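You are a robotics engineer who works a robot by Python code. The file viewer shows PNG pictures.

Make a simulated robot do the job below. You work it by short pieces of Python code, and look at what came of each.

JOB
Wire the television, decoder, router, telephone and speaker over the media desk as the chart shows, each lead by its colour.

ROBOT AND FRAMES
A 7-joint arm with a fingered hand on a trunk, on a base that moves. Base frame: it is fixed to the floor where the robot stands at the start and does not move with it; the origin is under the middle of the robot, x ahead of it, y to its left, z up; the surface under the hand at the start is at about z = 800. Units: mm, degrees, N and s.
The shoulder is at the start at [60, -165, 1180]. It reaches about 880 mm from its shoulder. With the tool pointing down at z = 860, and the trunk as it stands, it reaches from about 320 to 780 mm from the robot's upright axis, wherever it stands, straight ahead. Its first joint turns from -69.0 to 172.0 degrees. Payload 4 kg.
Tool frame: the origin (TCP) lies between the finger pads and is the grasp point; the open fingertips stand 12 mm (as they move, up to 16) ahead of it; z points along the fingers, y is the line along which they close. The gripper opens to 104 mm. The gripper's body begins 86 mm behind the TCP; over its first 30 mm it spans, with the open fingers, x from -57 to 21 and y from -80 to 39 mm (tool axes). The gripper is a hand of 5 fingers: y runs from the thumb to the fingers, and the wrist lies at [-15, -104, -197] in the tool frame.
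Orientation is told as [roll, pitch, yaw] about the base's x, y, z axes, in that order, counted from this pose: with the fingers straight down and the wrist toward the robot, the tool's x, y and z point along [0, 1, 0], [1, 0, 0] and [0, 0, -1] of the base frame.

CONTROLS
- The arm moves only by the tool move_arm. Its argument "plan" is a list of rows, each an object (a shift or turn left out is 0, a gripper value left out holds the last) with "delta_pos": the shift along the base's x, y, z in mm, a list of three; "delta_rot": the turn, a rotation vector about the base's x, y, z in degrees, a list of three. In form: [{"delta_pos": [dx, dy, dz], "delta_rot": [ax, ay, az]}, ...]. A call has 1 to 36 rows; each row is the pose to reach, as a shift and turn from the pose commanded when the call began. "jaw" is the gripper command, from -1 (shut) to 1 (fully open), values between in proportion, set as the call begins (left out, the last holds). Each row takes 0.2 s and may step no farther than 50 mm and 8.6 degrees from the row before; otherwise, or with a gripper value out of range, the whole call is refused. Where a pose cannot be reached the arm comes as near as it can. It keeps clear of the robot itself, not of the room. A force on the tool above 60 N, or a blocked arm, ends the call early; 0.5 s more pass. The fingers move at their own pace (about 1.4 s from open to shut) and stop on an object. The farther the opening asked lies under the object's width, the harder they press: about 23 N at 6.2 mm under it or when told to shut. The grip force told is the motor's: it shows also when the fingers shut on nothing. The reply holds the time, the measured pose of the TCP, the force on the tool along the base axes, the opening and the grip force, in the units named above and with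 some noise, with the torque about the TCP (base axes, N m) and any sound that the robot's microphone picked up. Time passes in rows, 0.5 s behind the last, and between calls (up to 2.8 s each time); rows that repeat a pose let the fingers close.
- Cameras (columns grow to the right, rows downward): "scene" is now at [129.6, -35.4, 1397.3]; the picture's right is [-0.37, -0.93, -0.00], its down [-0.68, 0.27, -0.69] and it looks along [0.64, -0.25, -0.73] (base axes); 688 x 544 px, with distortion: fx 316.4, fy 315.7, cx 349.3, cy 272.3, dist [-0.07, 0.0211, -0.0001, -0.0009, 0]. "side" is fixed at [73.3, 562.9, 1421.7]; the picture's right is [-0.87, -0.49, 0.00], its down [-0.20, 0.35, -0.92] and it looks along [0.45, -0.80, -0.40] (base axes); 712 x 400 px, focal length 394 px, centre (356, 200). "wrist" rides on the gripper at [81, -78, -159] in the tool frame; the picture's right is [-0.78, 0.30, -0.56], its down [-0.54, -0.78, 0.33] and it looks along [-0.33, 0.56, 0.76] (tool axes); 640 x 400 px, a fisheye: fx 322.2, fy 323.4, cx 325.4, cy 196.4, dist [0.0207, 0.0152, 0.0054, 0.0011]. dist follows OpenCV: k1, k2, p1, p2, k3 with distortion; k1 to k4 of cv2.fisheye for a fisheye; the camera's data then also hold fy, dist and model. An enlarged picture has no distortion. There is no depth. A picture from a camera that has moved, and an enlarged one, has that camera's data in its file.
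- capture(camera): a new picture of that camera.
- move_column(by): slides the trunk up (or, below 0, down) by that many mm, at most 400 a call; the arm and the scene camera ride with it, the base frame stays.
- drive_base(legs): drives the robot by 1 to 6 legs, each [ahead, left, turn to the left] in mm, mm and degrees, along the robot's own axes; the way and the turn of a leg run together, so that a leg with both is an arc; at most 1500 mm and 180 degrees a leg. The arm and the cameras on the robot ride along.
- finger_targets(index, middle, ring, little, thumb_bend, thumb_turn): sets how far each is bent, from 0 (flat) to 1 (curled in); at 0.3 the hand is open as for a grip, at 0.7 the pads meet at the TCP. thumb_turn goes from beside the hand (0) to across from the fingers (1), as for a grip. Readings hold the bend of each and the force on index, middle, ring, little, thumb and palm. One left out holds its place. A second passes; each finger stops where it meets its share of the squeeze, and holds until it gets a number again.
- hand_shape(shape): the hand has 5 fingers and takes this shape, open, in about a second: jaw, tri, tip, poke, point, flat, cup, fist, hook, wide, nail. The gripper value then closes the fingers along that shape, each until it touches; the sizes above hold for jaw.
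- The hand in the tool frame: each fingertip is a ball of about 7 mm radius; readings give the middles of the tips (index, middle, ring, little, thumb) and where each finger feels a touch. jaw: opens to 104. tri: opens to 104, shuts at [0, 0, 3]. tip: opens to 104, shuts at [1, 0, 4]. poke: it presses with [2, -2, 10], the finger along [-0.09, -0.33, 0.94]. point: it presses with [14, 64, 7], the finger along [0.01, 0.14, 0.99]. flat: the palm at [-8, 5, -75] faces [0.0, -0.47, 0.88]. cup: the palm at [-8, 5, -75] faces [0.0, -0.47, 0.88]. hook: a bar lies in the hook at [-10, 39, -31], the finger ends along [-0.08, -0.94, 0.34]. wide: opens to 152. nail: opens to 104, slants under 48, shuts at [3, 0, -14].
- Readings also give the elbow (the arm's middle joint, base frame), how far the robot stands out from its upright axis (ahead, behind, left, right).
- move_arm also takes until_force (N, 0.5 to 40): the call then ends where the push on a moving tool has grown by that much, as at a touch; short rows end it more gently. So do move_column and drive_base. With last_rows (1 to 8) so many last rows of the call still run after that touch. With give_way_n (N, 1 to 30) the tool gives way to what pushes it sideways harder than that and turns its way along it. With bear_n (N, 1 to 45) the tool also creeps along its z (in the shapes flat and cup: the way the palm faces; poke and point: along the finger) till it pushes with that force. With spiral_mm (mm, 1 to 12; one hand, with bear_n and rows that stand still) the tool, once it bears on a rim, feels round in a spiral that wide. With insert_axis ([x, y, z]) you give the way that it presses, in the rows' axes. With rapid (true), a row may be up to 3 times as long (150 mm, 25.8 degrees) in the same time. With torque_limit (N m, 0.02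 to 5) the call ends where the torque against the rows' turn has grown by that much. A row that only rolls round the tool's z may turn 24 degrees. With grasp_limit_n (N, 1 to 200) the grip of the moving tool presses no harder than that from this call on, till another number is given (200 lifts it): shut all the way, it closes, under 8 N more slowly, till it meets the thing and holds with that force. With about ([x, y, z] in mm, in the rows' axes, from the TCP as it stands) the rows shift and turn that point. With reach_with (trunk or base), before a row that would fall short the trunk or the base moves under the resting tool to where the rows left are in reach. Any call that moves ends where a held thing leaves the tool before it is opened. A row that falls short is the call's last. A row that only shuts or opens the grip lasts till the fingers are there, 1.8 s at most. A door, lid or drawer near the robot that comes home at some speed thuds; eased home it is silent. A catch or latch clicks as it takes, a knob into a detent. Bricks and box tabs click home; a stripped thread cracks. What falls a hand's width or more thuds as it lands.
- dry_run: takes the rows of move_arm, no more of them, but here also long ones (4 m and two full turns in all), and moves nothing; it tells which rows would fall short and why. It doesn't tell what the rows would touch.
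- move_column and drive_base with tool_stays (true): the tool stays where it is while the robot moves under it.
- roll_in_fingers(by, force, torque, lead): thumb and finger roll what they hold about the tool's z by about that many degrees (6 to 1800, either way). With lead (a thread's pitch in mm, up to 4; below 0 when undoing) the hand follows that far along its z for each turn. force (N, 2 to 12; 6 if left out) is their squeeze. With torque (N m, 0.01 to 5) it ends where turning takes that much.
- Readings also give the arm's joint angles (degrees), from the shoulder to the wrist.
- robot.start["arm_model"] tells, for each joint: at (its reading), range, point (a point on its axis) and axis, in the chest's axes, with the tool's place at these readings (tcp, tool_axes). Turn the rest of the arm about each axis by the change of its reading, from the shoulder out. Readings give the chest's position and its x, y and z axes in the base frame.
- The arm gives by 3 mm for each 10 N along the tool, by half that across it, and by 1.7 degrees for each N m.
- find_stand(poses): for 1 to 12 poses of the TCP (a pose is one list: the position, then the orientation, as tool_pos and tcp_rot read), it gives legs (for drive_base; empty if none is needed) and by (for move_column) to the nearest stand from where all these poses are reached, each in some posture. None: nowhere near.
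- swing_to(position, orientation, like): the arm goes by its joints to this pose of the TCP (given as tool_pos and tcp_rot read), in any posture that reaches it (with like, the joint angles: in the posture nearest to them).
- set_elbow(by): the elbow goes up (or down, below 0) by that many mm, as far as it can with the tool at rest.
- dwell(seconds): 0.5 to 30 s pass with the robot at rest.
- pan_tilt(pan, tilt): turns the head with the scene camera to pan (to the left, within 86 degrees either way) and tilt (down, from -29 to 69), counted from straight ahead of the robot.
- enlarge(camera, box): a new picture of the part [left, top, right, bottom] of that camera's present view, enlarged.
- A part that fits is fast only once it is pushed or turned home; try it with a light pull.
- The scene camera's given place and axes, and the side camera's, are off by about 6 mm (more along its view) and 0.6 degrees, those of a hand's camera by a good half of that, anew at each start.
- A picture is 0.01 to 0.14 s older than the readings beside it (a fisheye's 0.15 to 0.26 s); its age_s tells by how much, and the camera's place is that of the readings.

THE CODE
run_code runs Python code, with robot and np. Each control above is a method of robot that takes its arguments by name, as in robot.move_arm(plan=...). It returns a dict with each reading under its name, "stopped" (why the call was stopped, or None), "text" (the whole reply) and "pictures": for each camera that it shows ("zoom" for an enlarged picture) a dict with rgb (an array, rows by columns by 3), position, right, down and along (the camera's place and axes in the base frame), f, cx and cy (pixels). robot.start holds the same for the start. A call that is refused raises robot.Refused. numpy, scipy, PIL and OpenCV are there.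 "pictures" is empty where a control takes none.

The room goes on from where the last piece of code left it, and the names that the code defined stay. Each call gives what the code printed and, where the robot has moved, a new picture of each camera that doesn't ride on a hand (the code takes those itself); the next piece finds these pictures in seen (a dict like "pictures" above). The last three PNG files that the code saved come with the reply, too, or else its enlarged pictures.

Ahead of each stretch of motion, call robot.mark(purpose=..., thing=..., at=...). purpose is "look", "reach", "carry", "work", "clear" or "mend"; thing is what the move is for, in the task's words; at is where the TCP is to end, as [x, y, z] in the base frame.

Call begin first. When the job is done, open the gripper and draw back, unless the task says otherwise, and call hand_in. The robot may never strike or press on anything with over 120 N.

Request:
begin()

```text
The code runs in /workdir/runs/start0.
time: 0.0
tool_pos: [413.8, -236.2, 1301.4]
tcp_rot: [0.1, 0.1, -0.1]
contact_force: [-0.4, -0.5, -0.1]
ft_torque: [0.0, 0.03, -0.02]
finger_gap: 103.6
finger_force: 0.0
shape: jaw
bend: [0.3, 0.3, 0.3, 0.3, 0.3, 0.97]
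finger forces: [0.0, 0.0, 0.1, 0.0, 0.0, 0.0]
fingertips: [[6.4, 58.2, 3.2], [-11.0, 58.5, 3.7], [-27.8, 58.8, -0.1], [-43.0, 57.3, -18.8], [-0.1, -58.7, 2.5]]
joint angles: [2.4, 126.8, 37.2, 109.9, -63.0, 77.4, -141.0]
elbow: [66.0, -427.3, 1395.0]
trunk travel left (down, up): [-675.0, 235.0]
robot x, y, heading: [-4.0, 1.9, 0.0]
stands out: [490.0, 240.0, 240.0, 516.0]
chest position: [0.8, -3.9, 1179.6]
chest axes: [[1.0, 0.0, -0.0011], [0.0, 1.0, 0.0031], [0.0011, -0.0031, 1.0]]
head pan, tilt: [-21.6, 46.6]
at 0 s; pictures: scene, side
```

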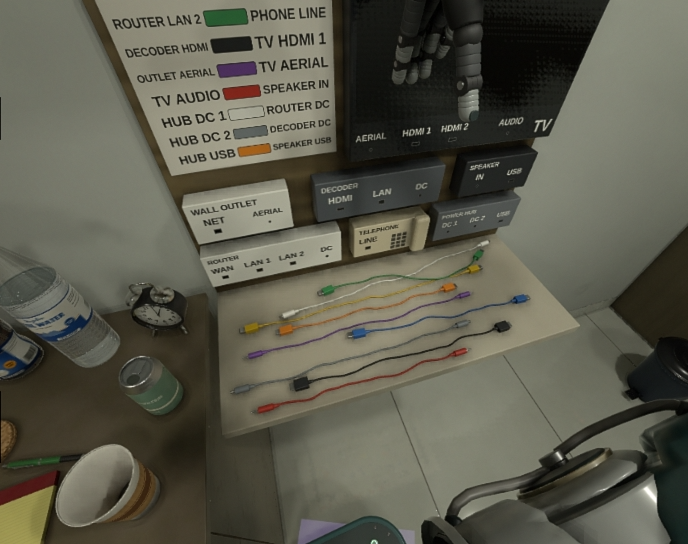

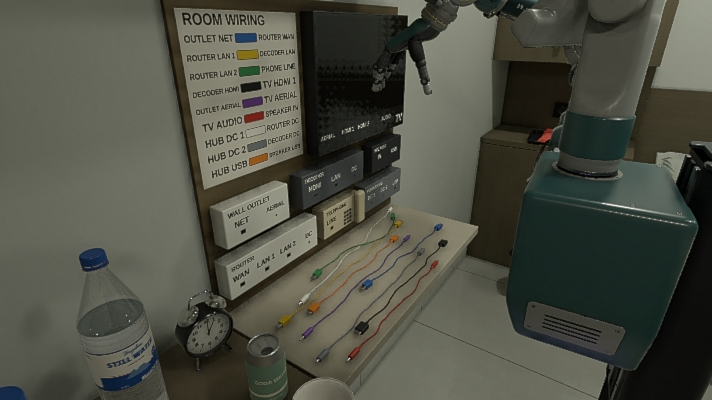

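```python
import json
print({k:(v if k not in ('pictures','text') else None) for k,v in robot.start.items()})
for c,p in robot.start['pictures'].items():
    print(c,{k:(v if k!='rgb' else v.shape) for k,v in p.items()})
from PIL import Image
def save(p,name,scale=1):
    im=Image.fromarray(np.array(p['rgb']).astype(np.uint8))
    if scale!=1: im=im.resize((int(im.width*scale),int(im.height*scale)),Image.LANCZOS)
    im.save(name)
r=robot.enlarge(camera='side',box=[160,0,330,200]); print(r['text']); z=r['pictures']['zoom']; save(z,'a.png'); print({k:(v if k!='rgb' else v.shape) for k,v in z.items()})
r=robot.enlarge(camera='scene',box=[170,110,370,300]); save(r['pictures']['zoom'],'b.png')
r=robot.enlarge(camera='scene',box=[340,100,570,280]); save(r['pictures']['zoom'],'c.png')
```

```text
{'stopped': None, 'text': None, 'time': 0.0, 'tool_pos': [413.8, -236.2, 1301.4], 'tcp_rot': [0.1, 0.1, -0.1], 'contact_force': [-0.4, -0.5, -0.1], 'ft_torque': [0.0, 0.03, -0.02], 'finger_gap': 103.6, 'finger_force': 0.0, 'shape': 'jaw', 'bend': [0.3, 0.3, 0.3, 0.3, 0.3, 0.97], 'finger forces': [0.0, 0.0, 0.1, 0.0, 0.0, 0.0], 'fingertips': [[6.4, 58.2, 3.2], [-11.0, 58.5, 3.7], [-27.8, 58.8, -0.1], [-43.0, 57.3, -18.8], [-0.1, -58.7, 2.5]], 'joint angles': [2.4, 126.8, 37.2, 109.9, -63.0, 77.4, -141.0], 'elbow': [66.0, -427.3, 1395.0], 'trunk travel left (down, up)': [-675.0, 235.0], 'robot x, y, heading': [-4.0, 1.9, 0.0], 'stands out': [490.0, 240.0, 240.0, 516.0], 'chest position': [0.8, -3.9, 1179.6], 'chest axes': [[1.0, 0.0, -0.0011], [0.0, 1.0, 0.0031], [0.0011, -0.0031, 1.0]], 'head pan, tilt': [-21.6, 46.6], 'pictures': None, 'arm_model': {'at': [2.42, 126.76, 37.2, 109.91, -63.0, 77.44, -141.05], 'range': [[-66.0, 170.0], [-23.0, 147.0], [-147.0, 147.0], [2.0, 144.0], [-164.0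, 164.0], [-115.0, 115.0], [-172.0, 172.0]], 'point': [[58.7, -91.3, 0.3], [58.7, -161.3, 0.5], [56.1, -242.8, 61.7], [65.4, -425.8, 215.0], [145.7, -375.4, 258.7], [306.1, -241.9, 320.0], [339.3, -242.1, 276.2]], 'axis': [[0.0, -1.0, 0.0031], [-0.9991, -0.0001, -0.0433], [-0.0259, -0.7992, 0.6005], [-0.6317, 0.4786, 0.6098], [0.7373, 0.6139, 0.2819], [-0.5001, 0.7766, -0.3831], [0.6036, -0.0046, -0.7973]], 'slides': [False, False, False, False, False, False, False], 'tcp': [411.0, -227.9, 122.9], 'tool_axes': [[0.0014, 1.0, -0.0047], [1.0, -0.0014, 0.0022], [0.0022, -0.0047, -1.0]]}}
scene {'position': array([ 129.6,  -35.4, 1397.3]), 'right': array([-0.3684, -0.9297, -0.0025]), 'down': array([-0.6767,  0.27  , -0.685 ]), 'along': array([ 0.6375, -0.2506, -0.7286]), 'f': 316.4, 'cx': 349.3, 'cy': 272.3, 'fy': 315.7, 'dist': array([-0.07  ,  0.0211, -0.0001, -0.0009,  0.    ]), 'model': 'radial', 'age_s': 0.09, 'rgb': (544, 688, 3)}
wrist {'position': array([ 336.2, -154.7, 1458. ]), 'right': array([ 0.2941, -0.7779,  0.5554]), 'down': array([-0.7781, -0.5322, -0.3335]), 'along': array([ 0.5551, -0.3342, -0.7617]), 'f': 322.2, 'cx': 325.4, 'cy': 196.4, 'fy': 323.4, 'dist': array([0.0207, 0.0152, 0.0054, 0.0011]), 'model': 'fisheye', 'age_s': 0.244, 'rgb': (400, 640, 3)}
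side {'position': array([  73.3,  562.9, 1421.7]), 'right': array([-0.8699, -0.4932,  0.    ]), 'down': array([-0.197 ,  0.3475, -0.9168]), 'along': array([ 0.4521, -0.7975, -0.3994]), 'f': 393.6, 'cx': 356.0, 'cy': 200.0, 'age_s': 0.1, 'rgb': (400, 712, 3)}
2.00 times; it has an f, cx and cy of its own
{'position': array([  73.3,  562.9, 1421.7]), 'right': array([-0.8699, -0.4932,  0.    ]), 'down': array([-0.197 ,  0.3475, -0.9168]), 'along': array([ 0.4521, -0.7975, -0.3994]), 'f': 787.3, 'cx': 578.0, 'cy': 400.0, 'age_s': 0.1, 'rgb': (400, 712, 3)}
at 0 s; pictures: a.png, b.png, c.png
```

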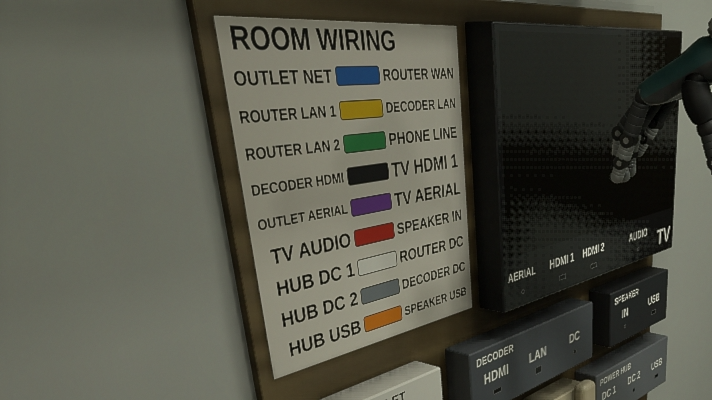

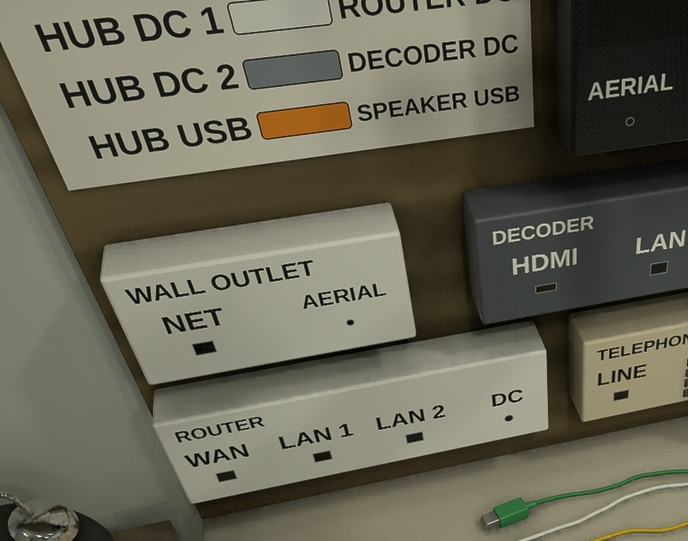

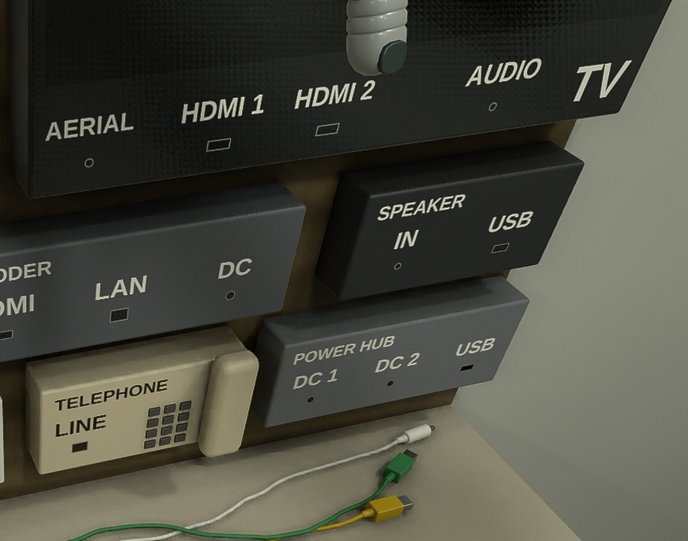

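```python
r=robot.enlarge(camera='scene',box=[220,270,400,425]); save(r['pictures']['zoom'],'a.png',1.5)
r=robot.enlarge(camera='scene',box=[410,230,550,370]); save(r['pictures']['zoom'],'b.png',1.5)
save(robot.start['pictures']['wrist'],'c.png',1.5)
```

```text
at 0 s; pictures: a.png, b.png, c.png
```

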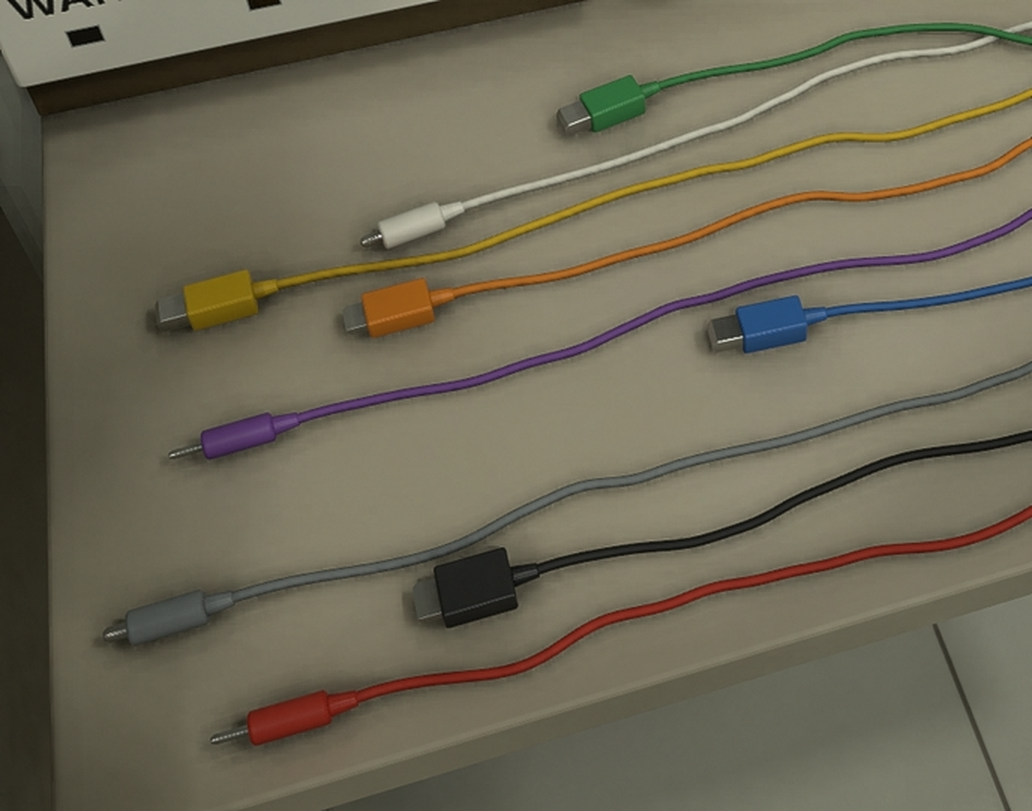

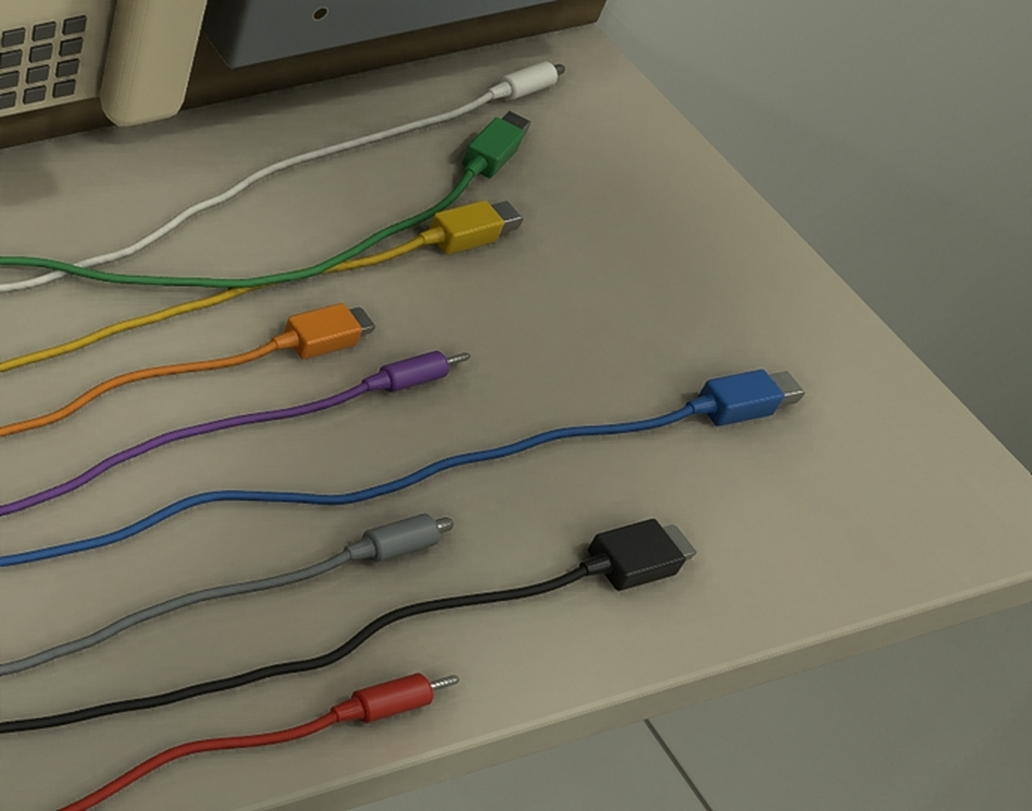

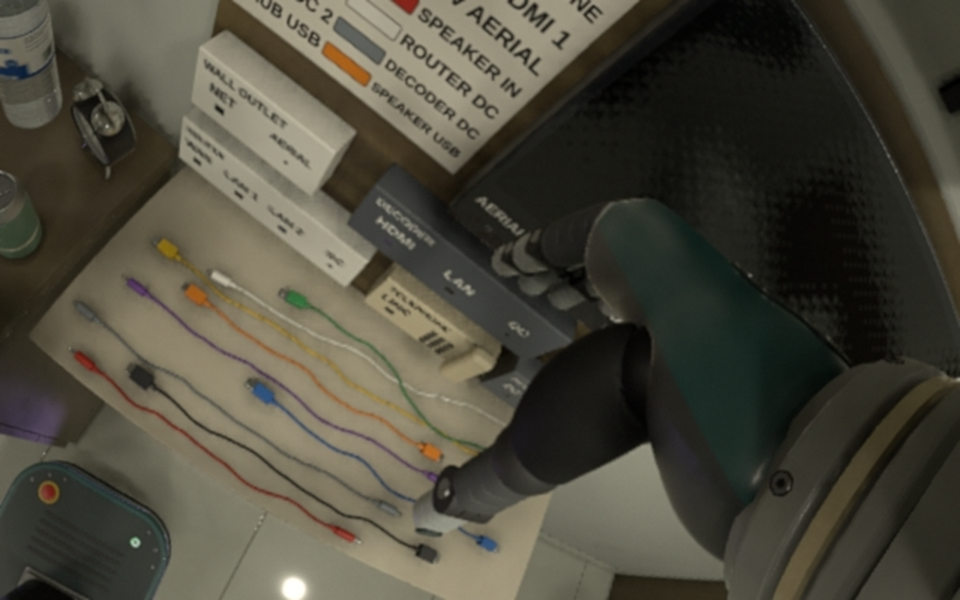

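```python
lib = r'''
import numpy as np, cv2
from PIL import Image, ImageDraw
from scipy.spatial.transform import Rotation as Rot
def save(p,name,scale=1):
    a=p['rgb'] if isinstance(p,dict) else p
    im=Image.fromarray(np.array(a).astype(np.uint8))
    if scale!=1: im=im.resize((int(im.width*scale),int(im.height*scale)),Image.LANCZOS)
    im.save(name)
def camR(p): return np.array([p['right'],p['down'],p['along']],float).T
def Kof(p): return np.array([[p['f'],0,p['cx']],[0,p.get('fy',p['f']),p['cy']],[0,0,1.]])
def ray(p,u,v):
    K=Kof(p); d=p.get('dist',None)
    pt=np.array([[[u,v]]],float)
    if d is not None and p.get('model')=='fisheye':
        n=cv2.fisheye.undistortPoints(pt,K,np.array(d,float).reshape(4,1))[0,0]
    elif d is not None and p.get('model')=='radial':
        n=cv2.undistortPointsIter(pt,K,np.array(d,float),None,None,(3,50,1e-10))[0,0]
    else: n=np.array([(u-K[0,2])/K[0,0],(v-K[1,2])/K[1,1]])
    r=camR(p)@np.array([n[0],n[1],1.]); return np.array(p['position'],float), r/np.linalg.norm(r)
def proj(p,X):
    X=np.atleast_2d(np.array(X,float)); c=(X-np.array(p['position']))@camR(p)
    K=Kof(p); d=p.get('dist',None)
    if d is not None and p.get('model')=='fisheye':
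        o,_=cv2.fisheye.projectPoints(c.reshape(-1,1,3),np.zeros(3),np.zeros(3),K,np.array(d,float).reshape(4,1)); return o.reshape(-1,2)
    if d is not None and p.get('model')=='radial':
        o,_=cv2.projectPoints(c,np.zeros(3),np.zeros(3),K,np.array(d,float)); return o.reshape(-1,2)
    return np.stack([K[0,0]*c[:,0]/c[:,2]+K[0,2],K[1,1]*c[:,1]/c[:,2]+K[1,2]],1)
def tri(rays):
    A=np.zeros((3,3));b=np.zeros(3)
    for o,d in rays:
        M=np.eye(3)-np.outer(d,d);A+=M;b+=M@o
    X=np.linalg.solve(A,b)
    return X,[float(np.linalg.norm((np.eye(3)-np.outer(d,d))@(X-o))) for o,d in rays]
def hit(r,axis,val):
    o,d=r; return o+d*(val-o[axis])/d[axis]
'''
open('lib.py','w').write(lib); exec(lib)
def zoom(cam,box):
    return robot.enlarge(camera=cam,box=[int(b) for b in box])['pictures']['zoom']
zs=[]
for box in ([235,300,305,355],[310,275,380,345],[455,235,535,310]):
    z=zoom('scene',box); zs.append(z); print(z['f'],z['cx'],z['cy'],z['rgb'].shape)
for z,n in zip(zs,'abc'): save(z,n+'.png',1.4)
```

```text
3049.2 1115.3 -268.0 (541, 688, 3)
2431.2 376.8 -21.1 (541, 688, 3)
2223.4 -700.0 269.1 (541, 688, 3)
at 0 s; pictures: a.png, b.png, c.png
```

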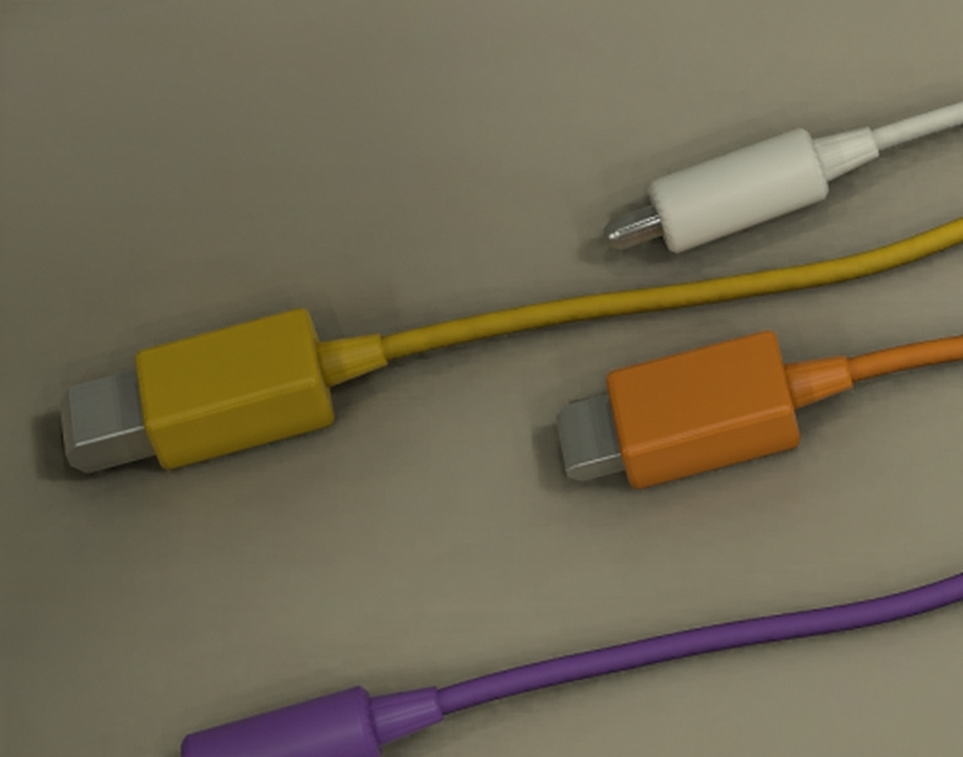

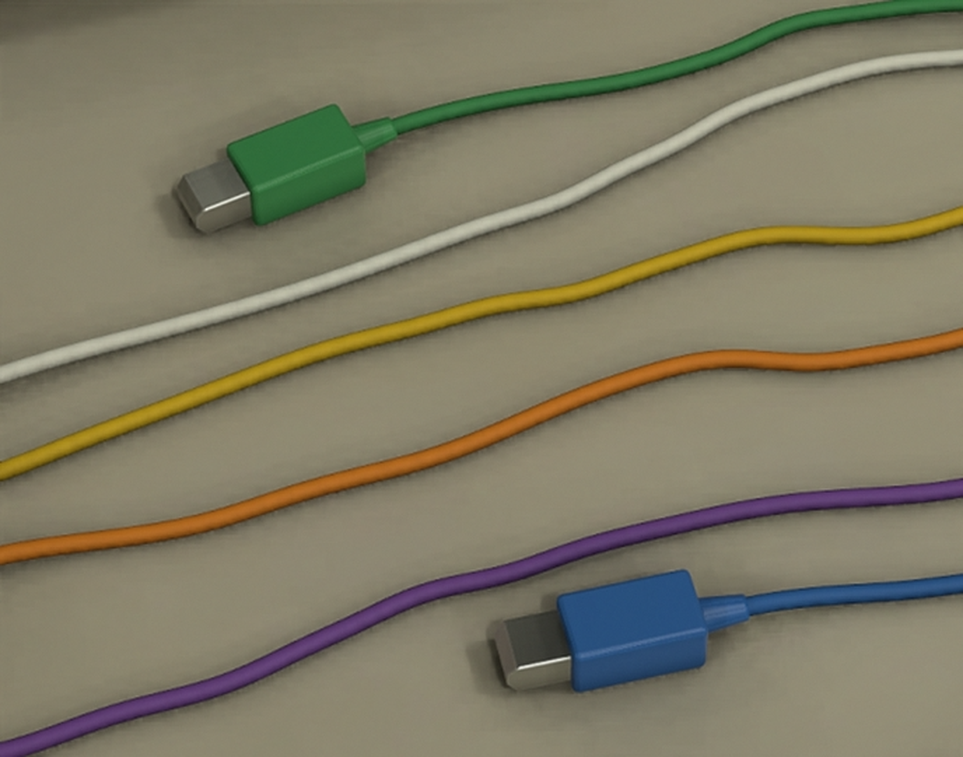

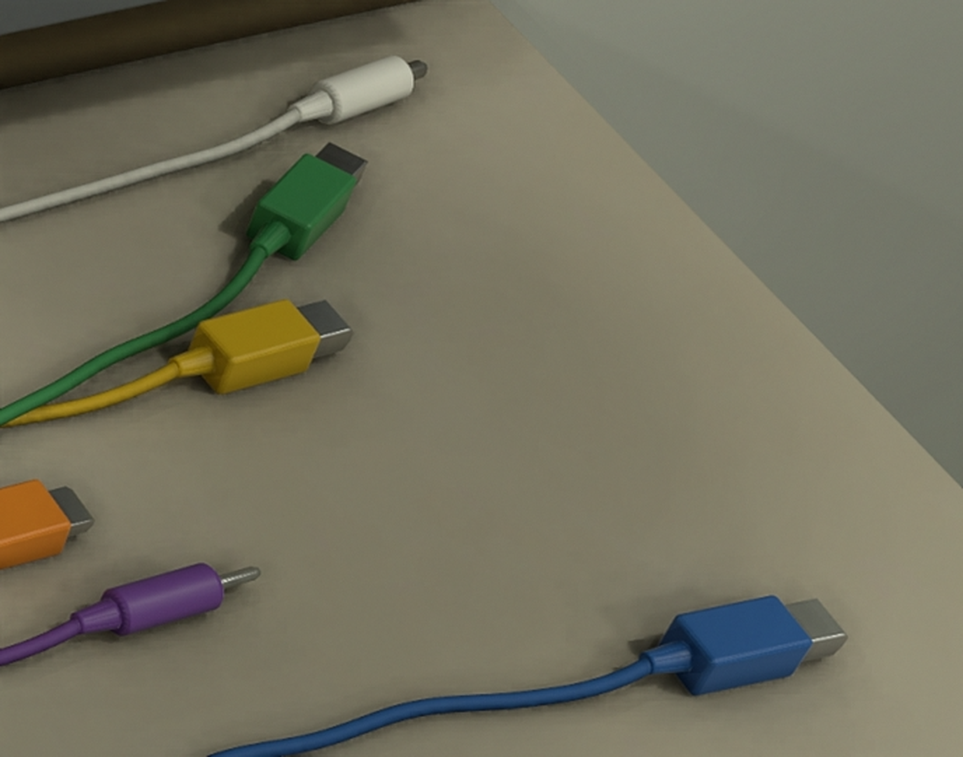

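```python
S1=zoom('scene',[185,180,345,290]); save(S1,'a.png',1.5)
D1=zoom('side',[205,170,345,300]); save(D1,'b.png',1.5)
D2=zoom('side',[295,105,415,235]); save(D2,'c.png',1.5)
print(S1['f'],D1['f'],D2['f'])
```

```text
1330.5 1211.2 1211.2
at 0 s; pictures: a.png, b.png, c.png
```

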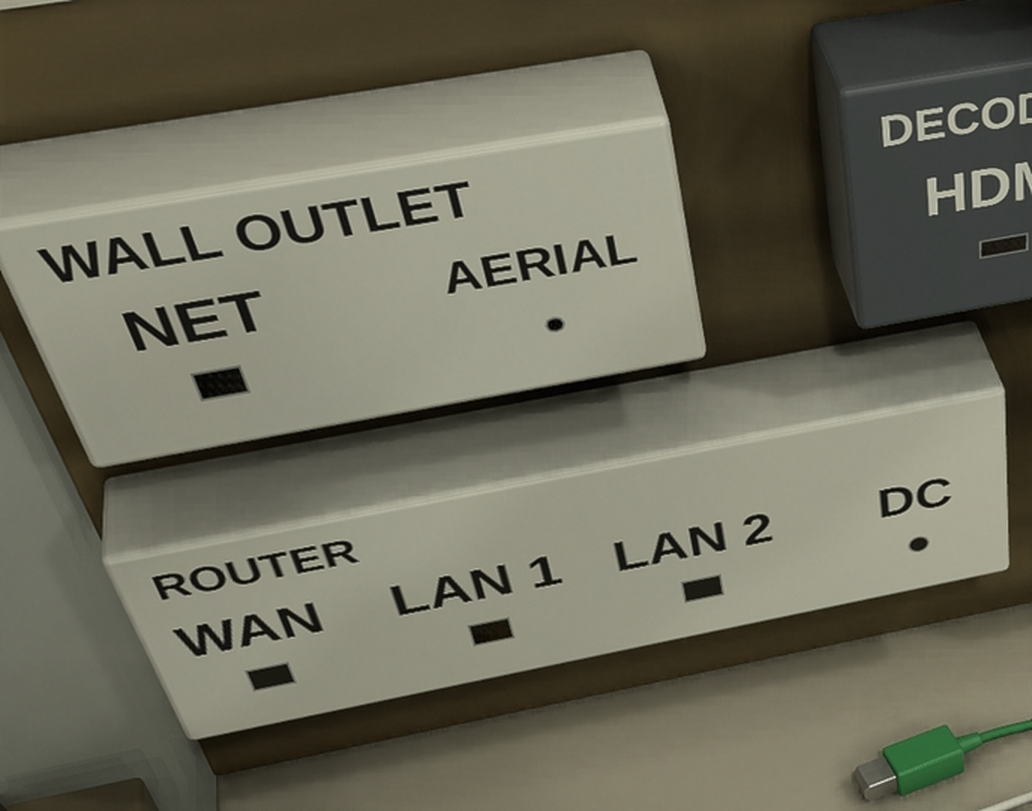

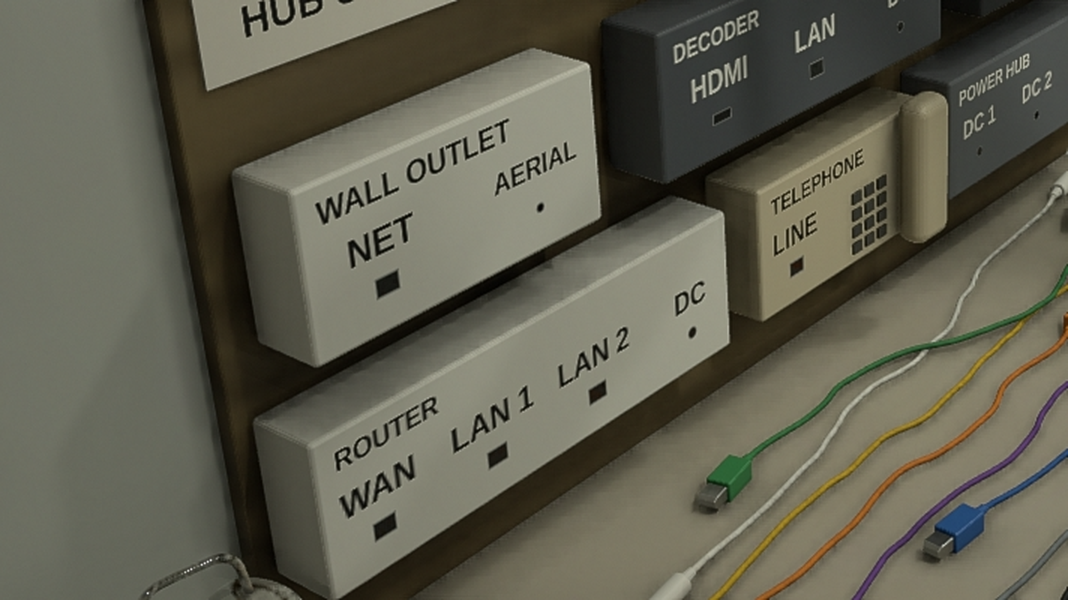

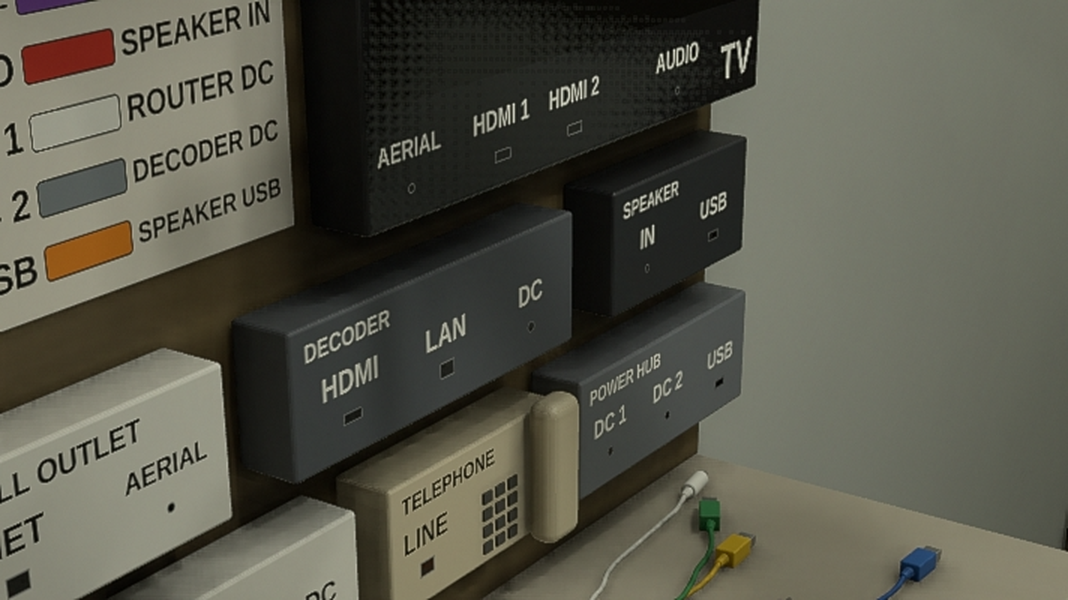

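```python
sc=robot.start['pictures']['scene']; sd=robot.start['pictures']['side']
def R15(p,u,v,s=1.5): return ray(p,(u+.5)/s-.5,(v+.5)/s-.5)
rough={}
L={'NET':(R15(S1,220,383),R15(D1,387,284)),'OAER':(R15(S1,555,324),R15(D1,540,207)),'WAN':(R15(S1,270,676),R15(D1,385,526)),
'LAN1':(R15(S1,491,631),R15(D1,498,455)),'LAN2':(R15(S1,702,587),R15(D1,597,392)),'RDC':(R15(S1,918,544),R15(D1,692,332)),'DHDMI':(R15(S1,1003,245),R15(D1,722,116))}
S2=zoom('scene',[340,100,570,280])
for n,a,b in [('TAER',(89,162),(411,188)),('THDMI1',(218,145),(503,155)),('THDMI2',(327,129),(574,128)),('TAUD',(492,106),(677,90)),('DLAN',(119,315),(447,368)),('DDC',(230,295),(531,326)),('SIN',(397,266),(647,268)),('SUSB',(500,248),(713,235)),('LINE',(80,447),(427,567)),('DC1',(310,399),(610,451)),('DC2',(390,383),(667,415)),('HUSB',(467,367),(719,382))]:
    L[n]=(ray(S2,*a),R15(D2,*b))
for n,rs in L.items():
    X,e=tri(rs); rough[n]=X; print(n,X.round(1),np.round(e,1))
```

```text
NET [ 657.5   27.1 1017.6] [1.1 1.1]
OAER [ 648.4  -72.1 1018.1] [1.4 1.4]
WAN [658.7  47.2 893.7] [0.6 0.6]
LAN1 [651.9 -27.1 894. ] [0.7 0.7]
LAN2 [ 645.8 -101.2  894.3] [0.9 0.9]
RDC [ 638.  -179.8  895. ] [1.3 1.3]
DHDMI [ 635.  -214.7 1018.9] [1.6 1.6]
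TAER [ 631.  -275.2 1137.7] [2.2 2.2]
THDMI1 [ 621.7 -362.6 1138. ] [2.4 2.4]
THDMI2 [ 615.9 -442.  1138. ] [2.6 2.6]
TAUD [ 603.2 -567.7 1139. ] [2.9 2.9]
DLAN [ 627.2 -303.5 1019.2] [2.1 2.1]
DDC [ 618.7 -391.3 1020. ] [2.1 2.1]
SIN [ 605.  -531.6 1020.9] [2.5 2.5]
SUSB [ 596.4 -623.9 1021.4] [2.7 2.7]
LINE [ 629.7 -279.1  894.4] [1.5 1.5]
DC1 [ 609.8 -488.2  897.1] [1.7 1.7]
DC2 [ 602.3 -566.   897.7] [2.1 2.1]
HUSB [ 595.4 -644.1  898.2] [2.2 2.2]
at 0 s; pictures: 013_zoom.png
```

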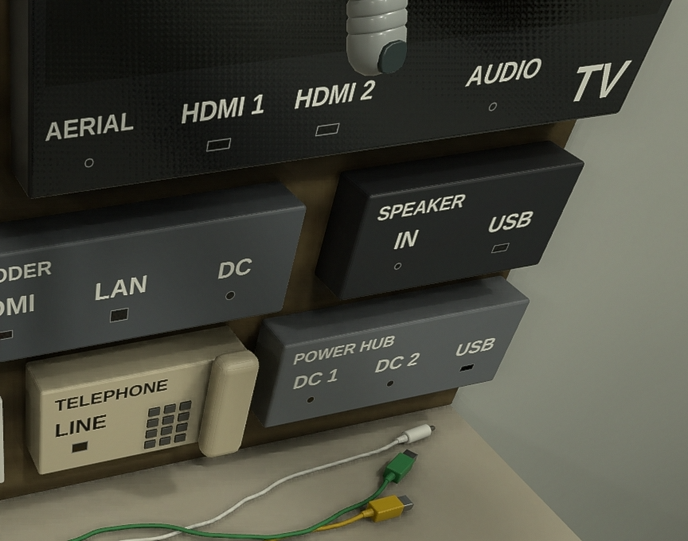

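```python
D3=zoom('side',[265,255,385,370]); save(D3,'a.png',1.5)
D4=zoom('side',[355,195,485,290]); save(D4,'b.png',1.5)
D5=zoom('side',[350,0,480,110]); save(D5,'c.png',1.5)
for n,uv in dict(FL=(222,436),FR=(579,324),BR=(494,236),BL=(217,291)).items(): print(n,hit(ray(sc,*uv),2,800).round(0))
```

```text
FL [364. 116. 800.]
FR [ 302. -674.  800.]
BR [ 631. -692.  800.]
BL [715.  88. 800.]
at 0 s; pictures: a.png, b.png, c.png
```

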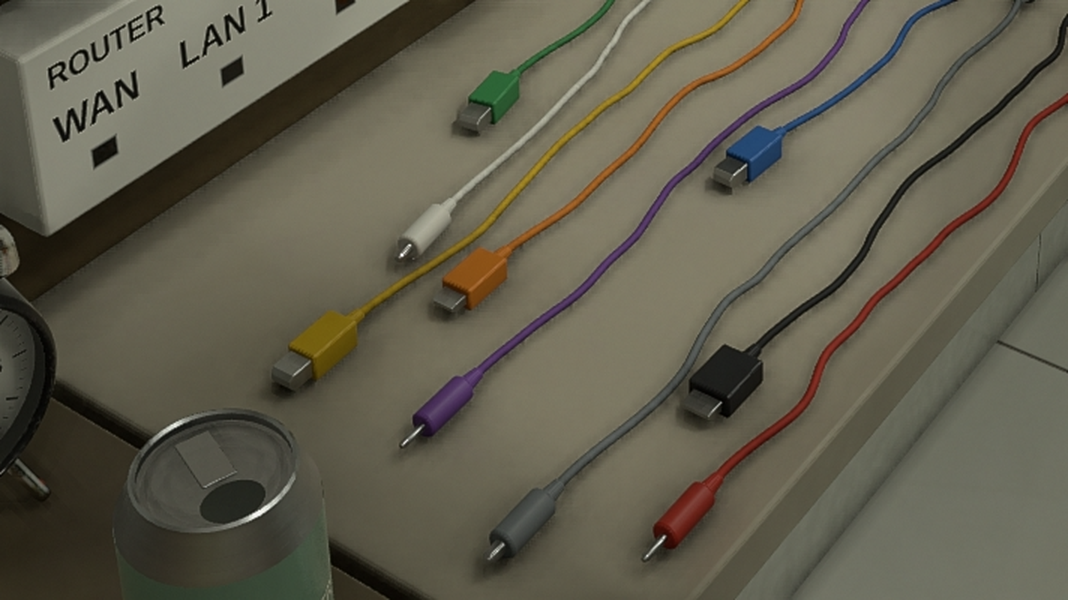

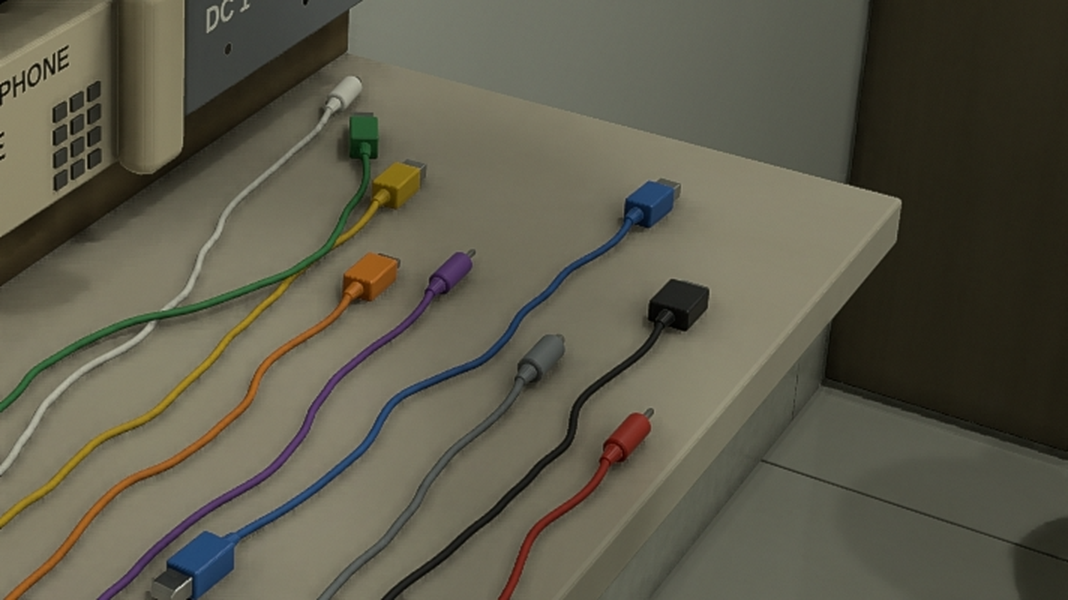

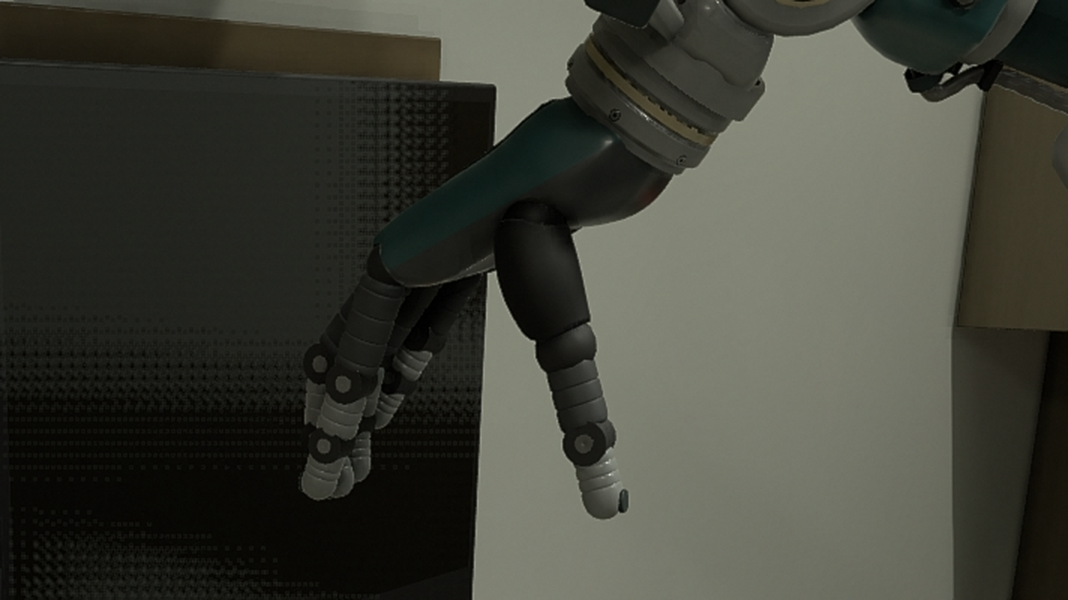

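```python
px=dict(greenL=(326,290),whiteL=(290,315),yellowL=(249,327),orangeL=(287,329),purpleL=(257,353),blueL=(357,333),greyL=(242,389),blackL=(302,383),redL=(267,407),
whiteR=(483,244),greenR=(478,255),yellowR=(474,269),orangeR=(449,287),purpleR=(463,294),blueR=(519,299),greyR=(461,324),blackR=(503,326),redR=(460,351))
P0={}
for n,uv in px.items():
    P0[n]=hit(ray(sc,*uv),2,807); print(n,P0[n].round(0))
lib2=r'''
def ortho(p,z=803,xr=(290,730),yr=(-720,140),s=1.25):
    xs=np.arange(xr[1],xr[0],-1/s); ys=np.arange(yr[1],yr[0],-1/s)
    Y,X=np.meshgrid(ys,xs); pts=np.stack([X.ravel(),Y.ravel(),np.full(X.size,z)],1)
    uv=proj(p,pts).astype(np.float32).reshape(X.shape+(2,))
    im=cv2.remap(np.ascontiguousarray(p['rgb']).astype(np.uint8),uv[...,0],uv[...,1],cv2.INTER_CUBIC)
    return im
def grid(im,xr=(290,730),yr=(-720,140),s=1.25,step=50):
    im=im.copy()
    for x in range(int(np.ceil(xr[0]/step)*step),int(xr[1]),step):
        v=int(round((xr[1]-x)*s)); cv2.line(im,(0,v),(8,v),(255,255,0),1); cv2.putText(im,str(x),(10,v+4),0,0.4,(255,255,0),1)
        for y in range(int(np.ceil(yr[0]/step)*step),int(yr[1]),step):
            u=int(round((yr[1]-y)*s)); cv2.drawMarker(im,(u,v),(0,255,255),cv2.MARKER_CROSS,4,1)
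    for y in range(int(np.ceil(yr[0]/step)*step),int(yr[1]),step):
        u=int(round((yr[1]-y)*s)); cv2.putText(im,str(y),(u-14,im.shape[0]-6),0,0.4,(255,255,0),1)
    return im
def zoom(cam,box):
    return robot.enlarge(camera=cam,box=[int(round(b)) for b in box])['pictures']['zoom']
'''
open('lib2.py','w').write(lib2); exec(lib2)
Z=zoom('scene',[200,215,600,445])
save(grid(ortho(Z)),'a.png')
for c in ['green','white','yellow','orange','purple','blue','grey','black','red']: print(c,np.linalg.norm(P0[c+'L']-P0[c+'R']).round())
```

```text
greenL [ 612. -164.  807.]
whiteL [572. -64. 807.]
yellowL [573.  30. 807.]
orangeL [537. -48. 807.]
purpleL [502.  25. 807.]
blueL [ 471. -187.  807.]
greyL [435.  67. 807.]
blackL [405. -44. 807.]
redL [384.  29. 807.]
whiteR [ 608. -631.  807.]
greenR [ 576. -589.  807.]
yellowR [ 536. -545.  807.]
orangeR [ 508. -449.  807.]
purpleR [ 477. -468.  807.]
blueR [ 412. -586.  807.]
greyR [ 405. -412.  807.]
blackR [ 365. -497.  807.]
redR [ 349. -370.  807.]
green 427.0
white 569.0
yellow 577.0
orange 402.0
purple 494.0
blue 404.0
grey 480.0
black 455.0
red 401.0
at 0 s; pictures: a.png
```

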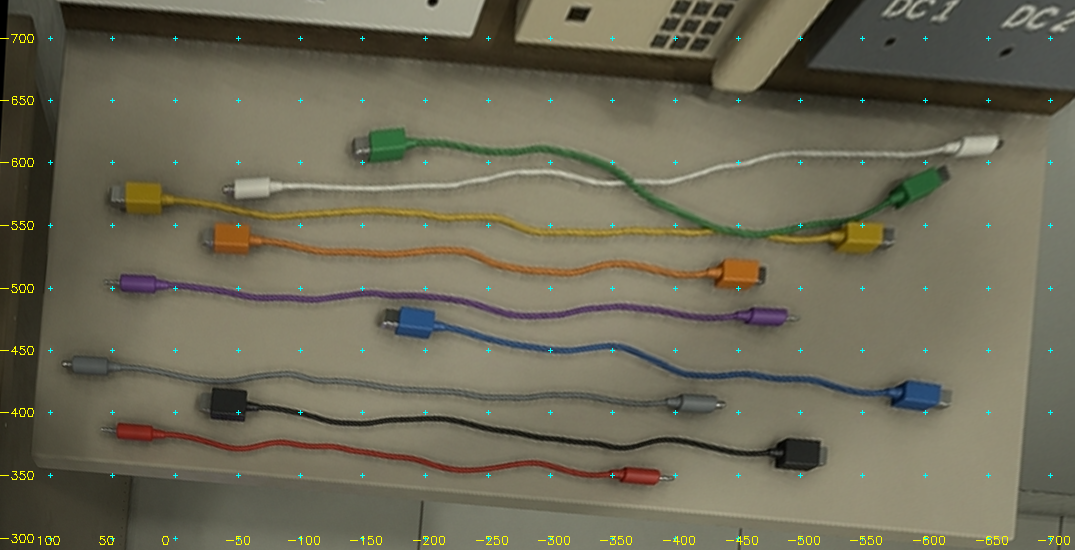

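```python
robot.mark(purpose='reach',thing='plug of the first lead',at=[413.8,-236.2,1301.4])
r=robot.hand_shape(shape='tip'); print(r['text'])
H1=zoom('side',[355,10,455,105]); save(H1,'a.png',1.5)
H2=zoom('scene',[370,0,510,130]); save(H2,'b.png',1.5)
w=robot.capture(camera='wrist')['pictures']['wrist']; save(w,'c.png',1.5)
```

```text
time: 0.9
tool_pos: [413.5, -235.9, 1301.9]
tcp_rot: [0.1, 0.1, -0.1]
contact_force: [-0.4, 0.1, 0.2]
ft_torque: [-0.02, 0.01, 0.01]
finger_gap: 103.5
finger_force: 0.1
shape: tip
bend: [0.31, 0.9, 0.92, 0.92, 0.3, 0.97]
finger forces: [0.0, 0.0, 0.0, 0.0, 0.1, 0.0]
fingertips: [[0.3, 57.3, 3.4], [-9.5, -4.6, -41.5], [-25.1, -8.0, -50.2], [-36.4, -10.5, -54.6], [-0.1, -58.7, 2.5]]
joint angles: [2.4, 126.8, 37.3, 109.8, -62.9, 77.5, -141.0]
elbow: [66.0, -427.3, 1395.0]
trunk travel left (down, up): [-675.0, 235.0]
robot x, y, heading: [-4.0, 1.9, 0.0]
stands out: [481.0, 240.0, 240.0, 515.0]
chest position: [0.7, -3.9, 1179.6]
chest axes: [[1.0, 0.0, -0.001], [0.0, 1.0, 0.0031], [0.001, -0.0031, 1.0]]
head pan, tilt: [-21.6, 46.6]
at 1 s; pictures: scene, side, a.png, b.png, c.png
```

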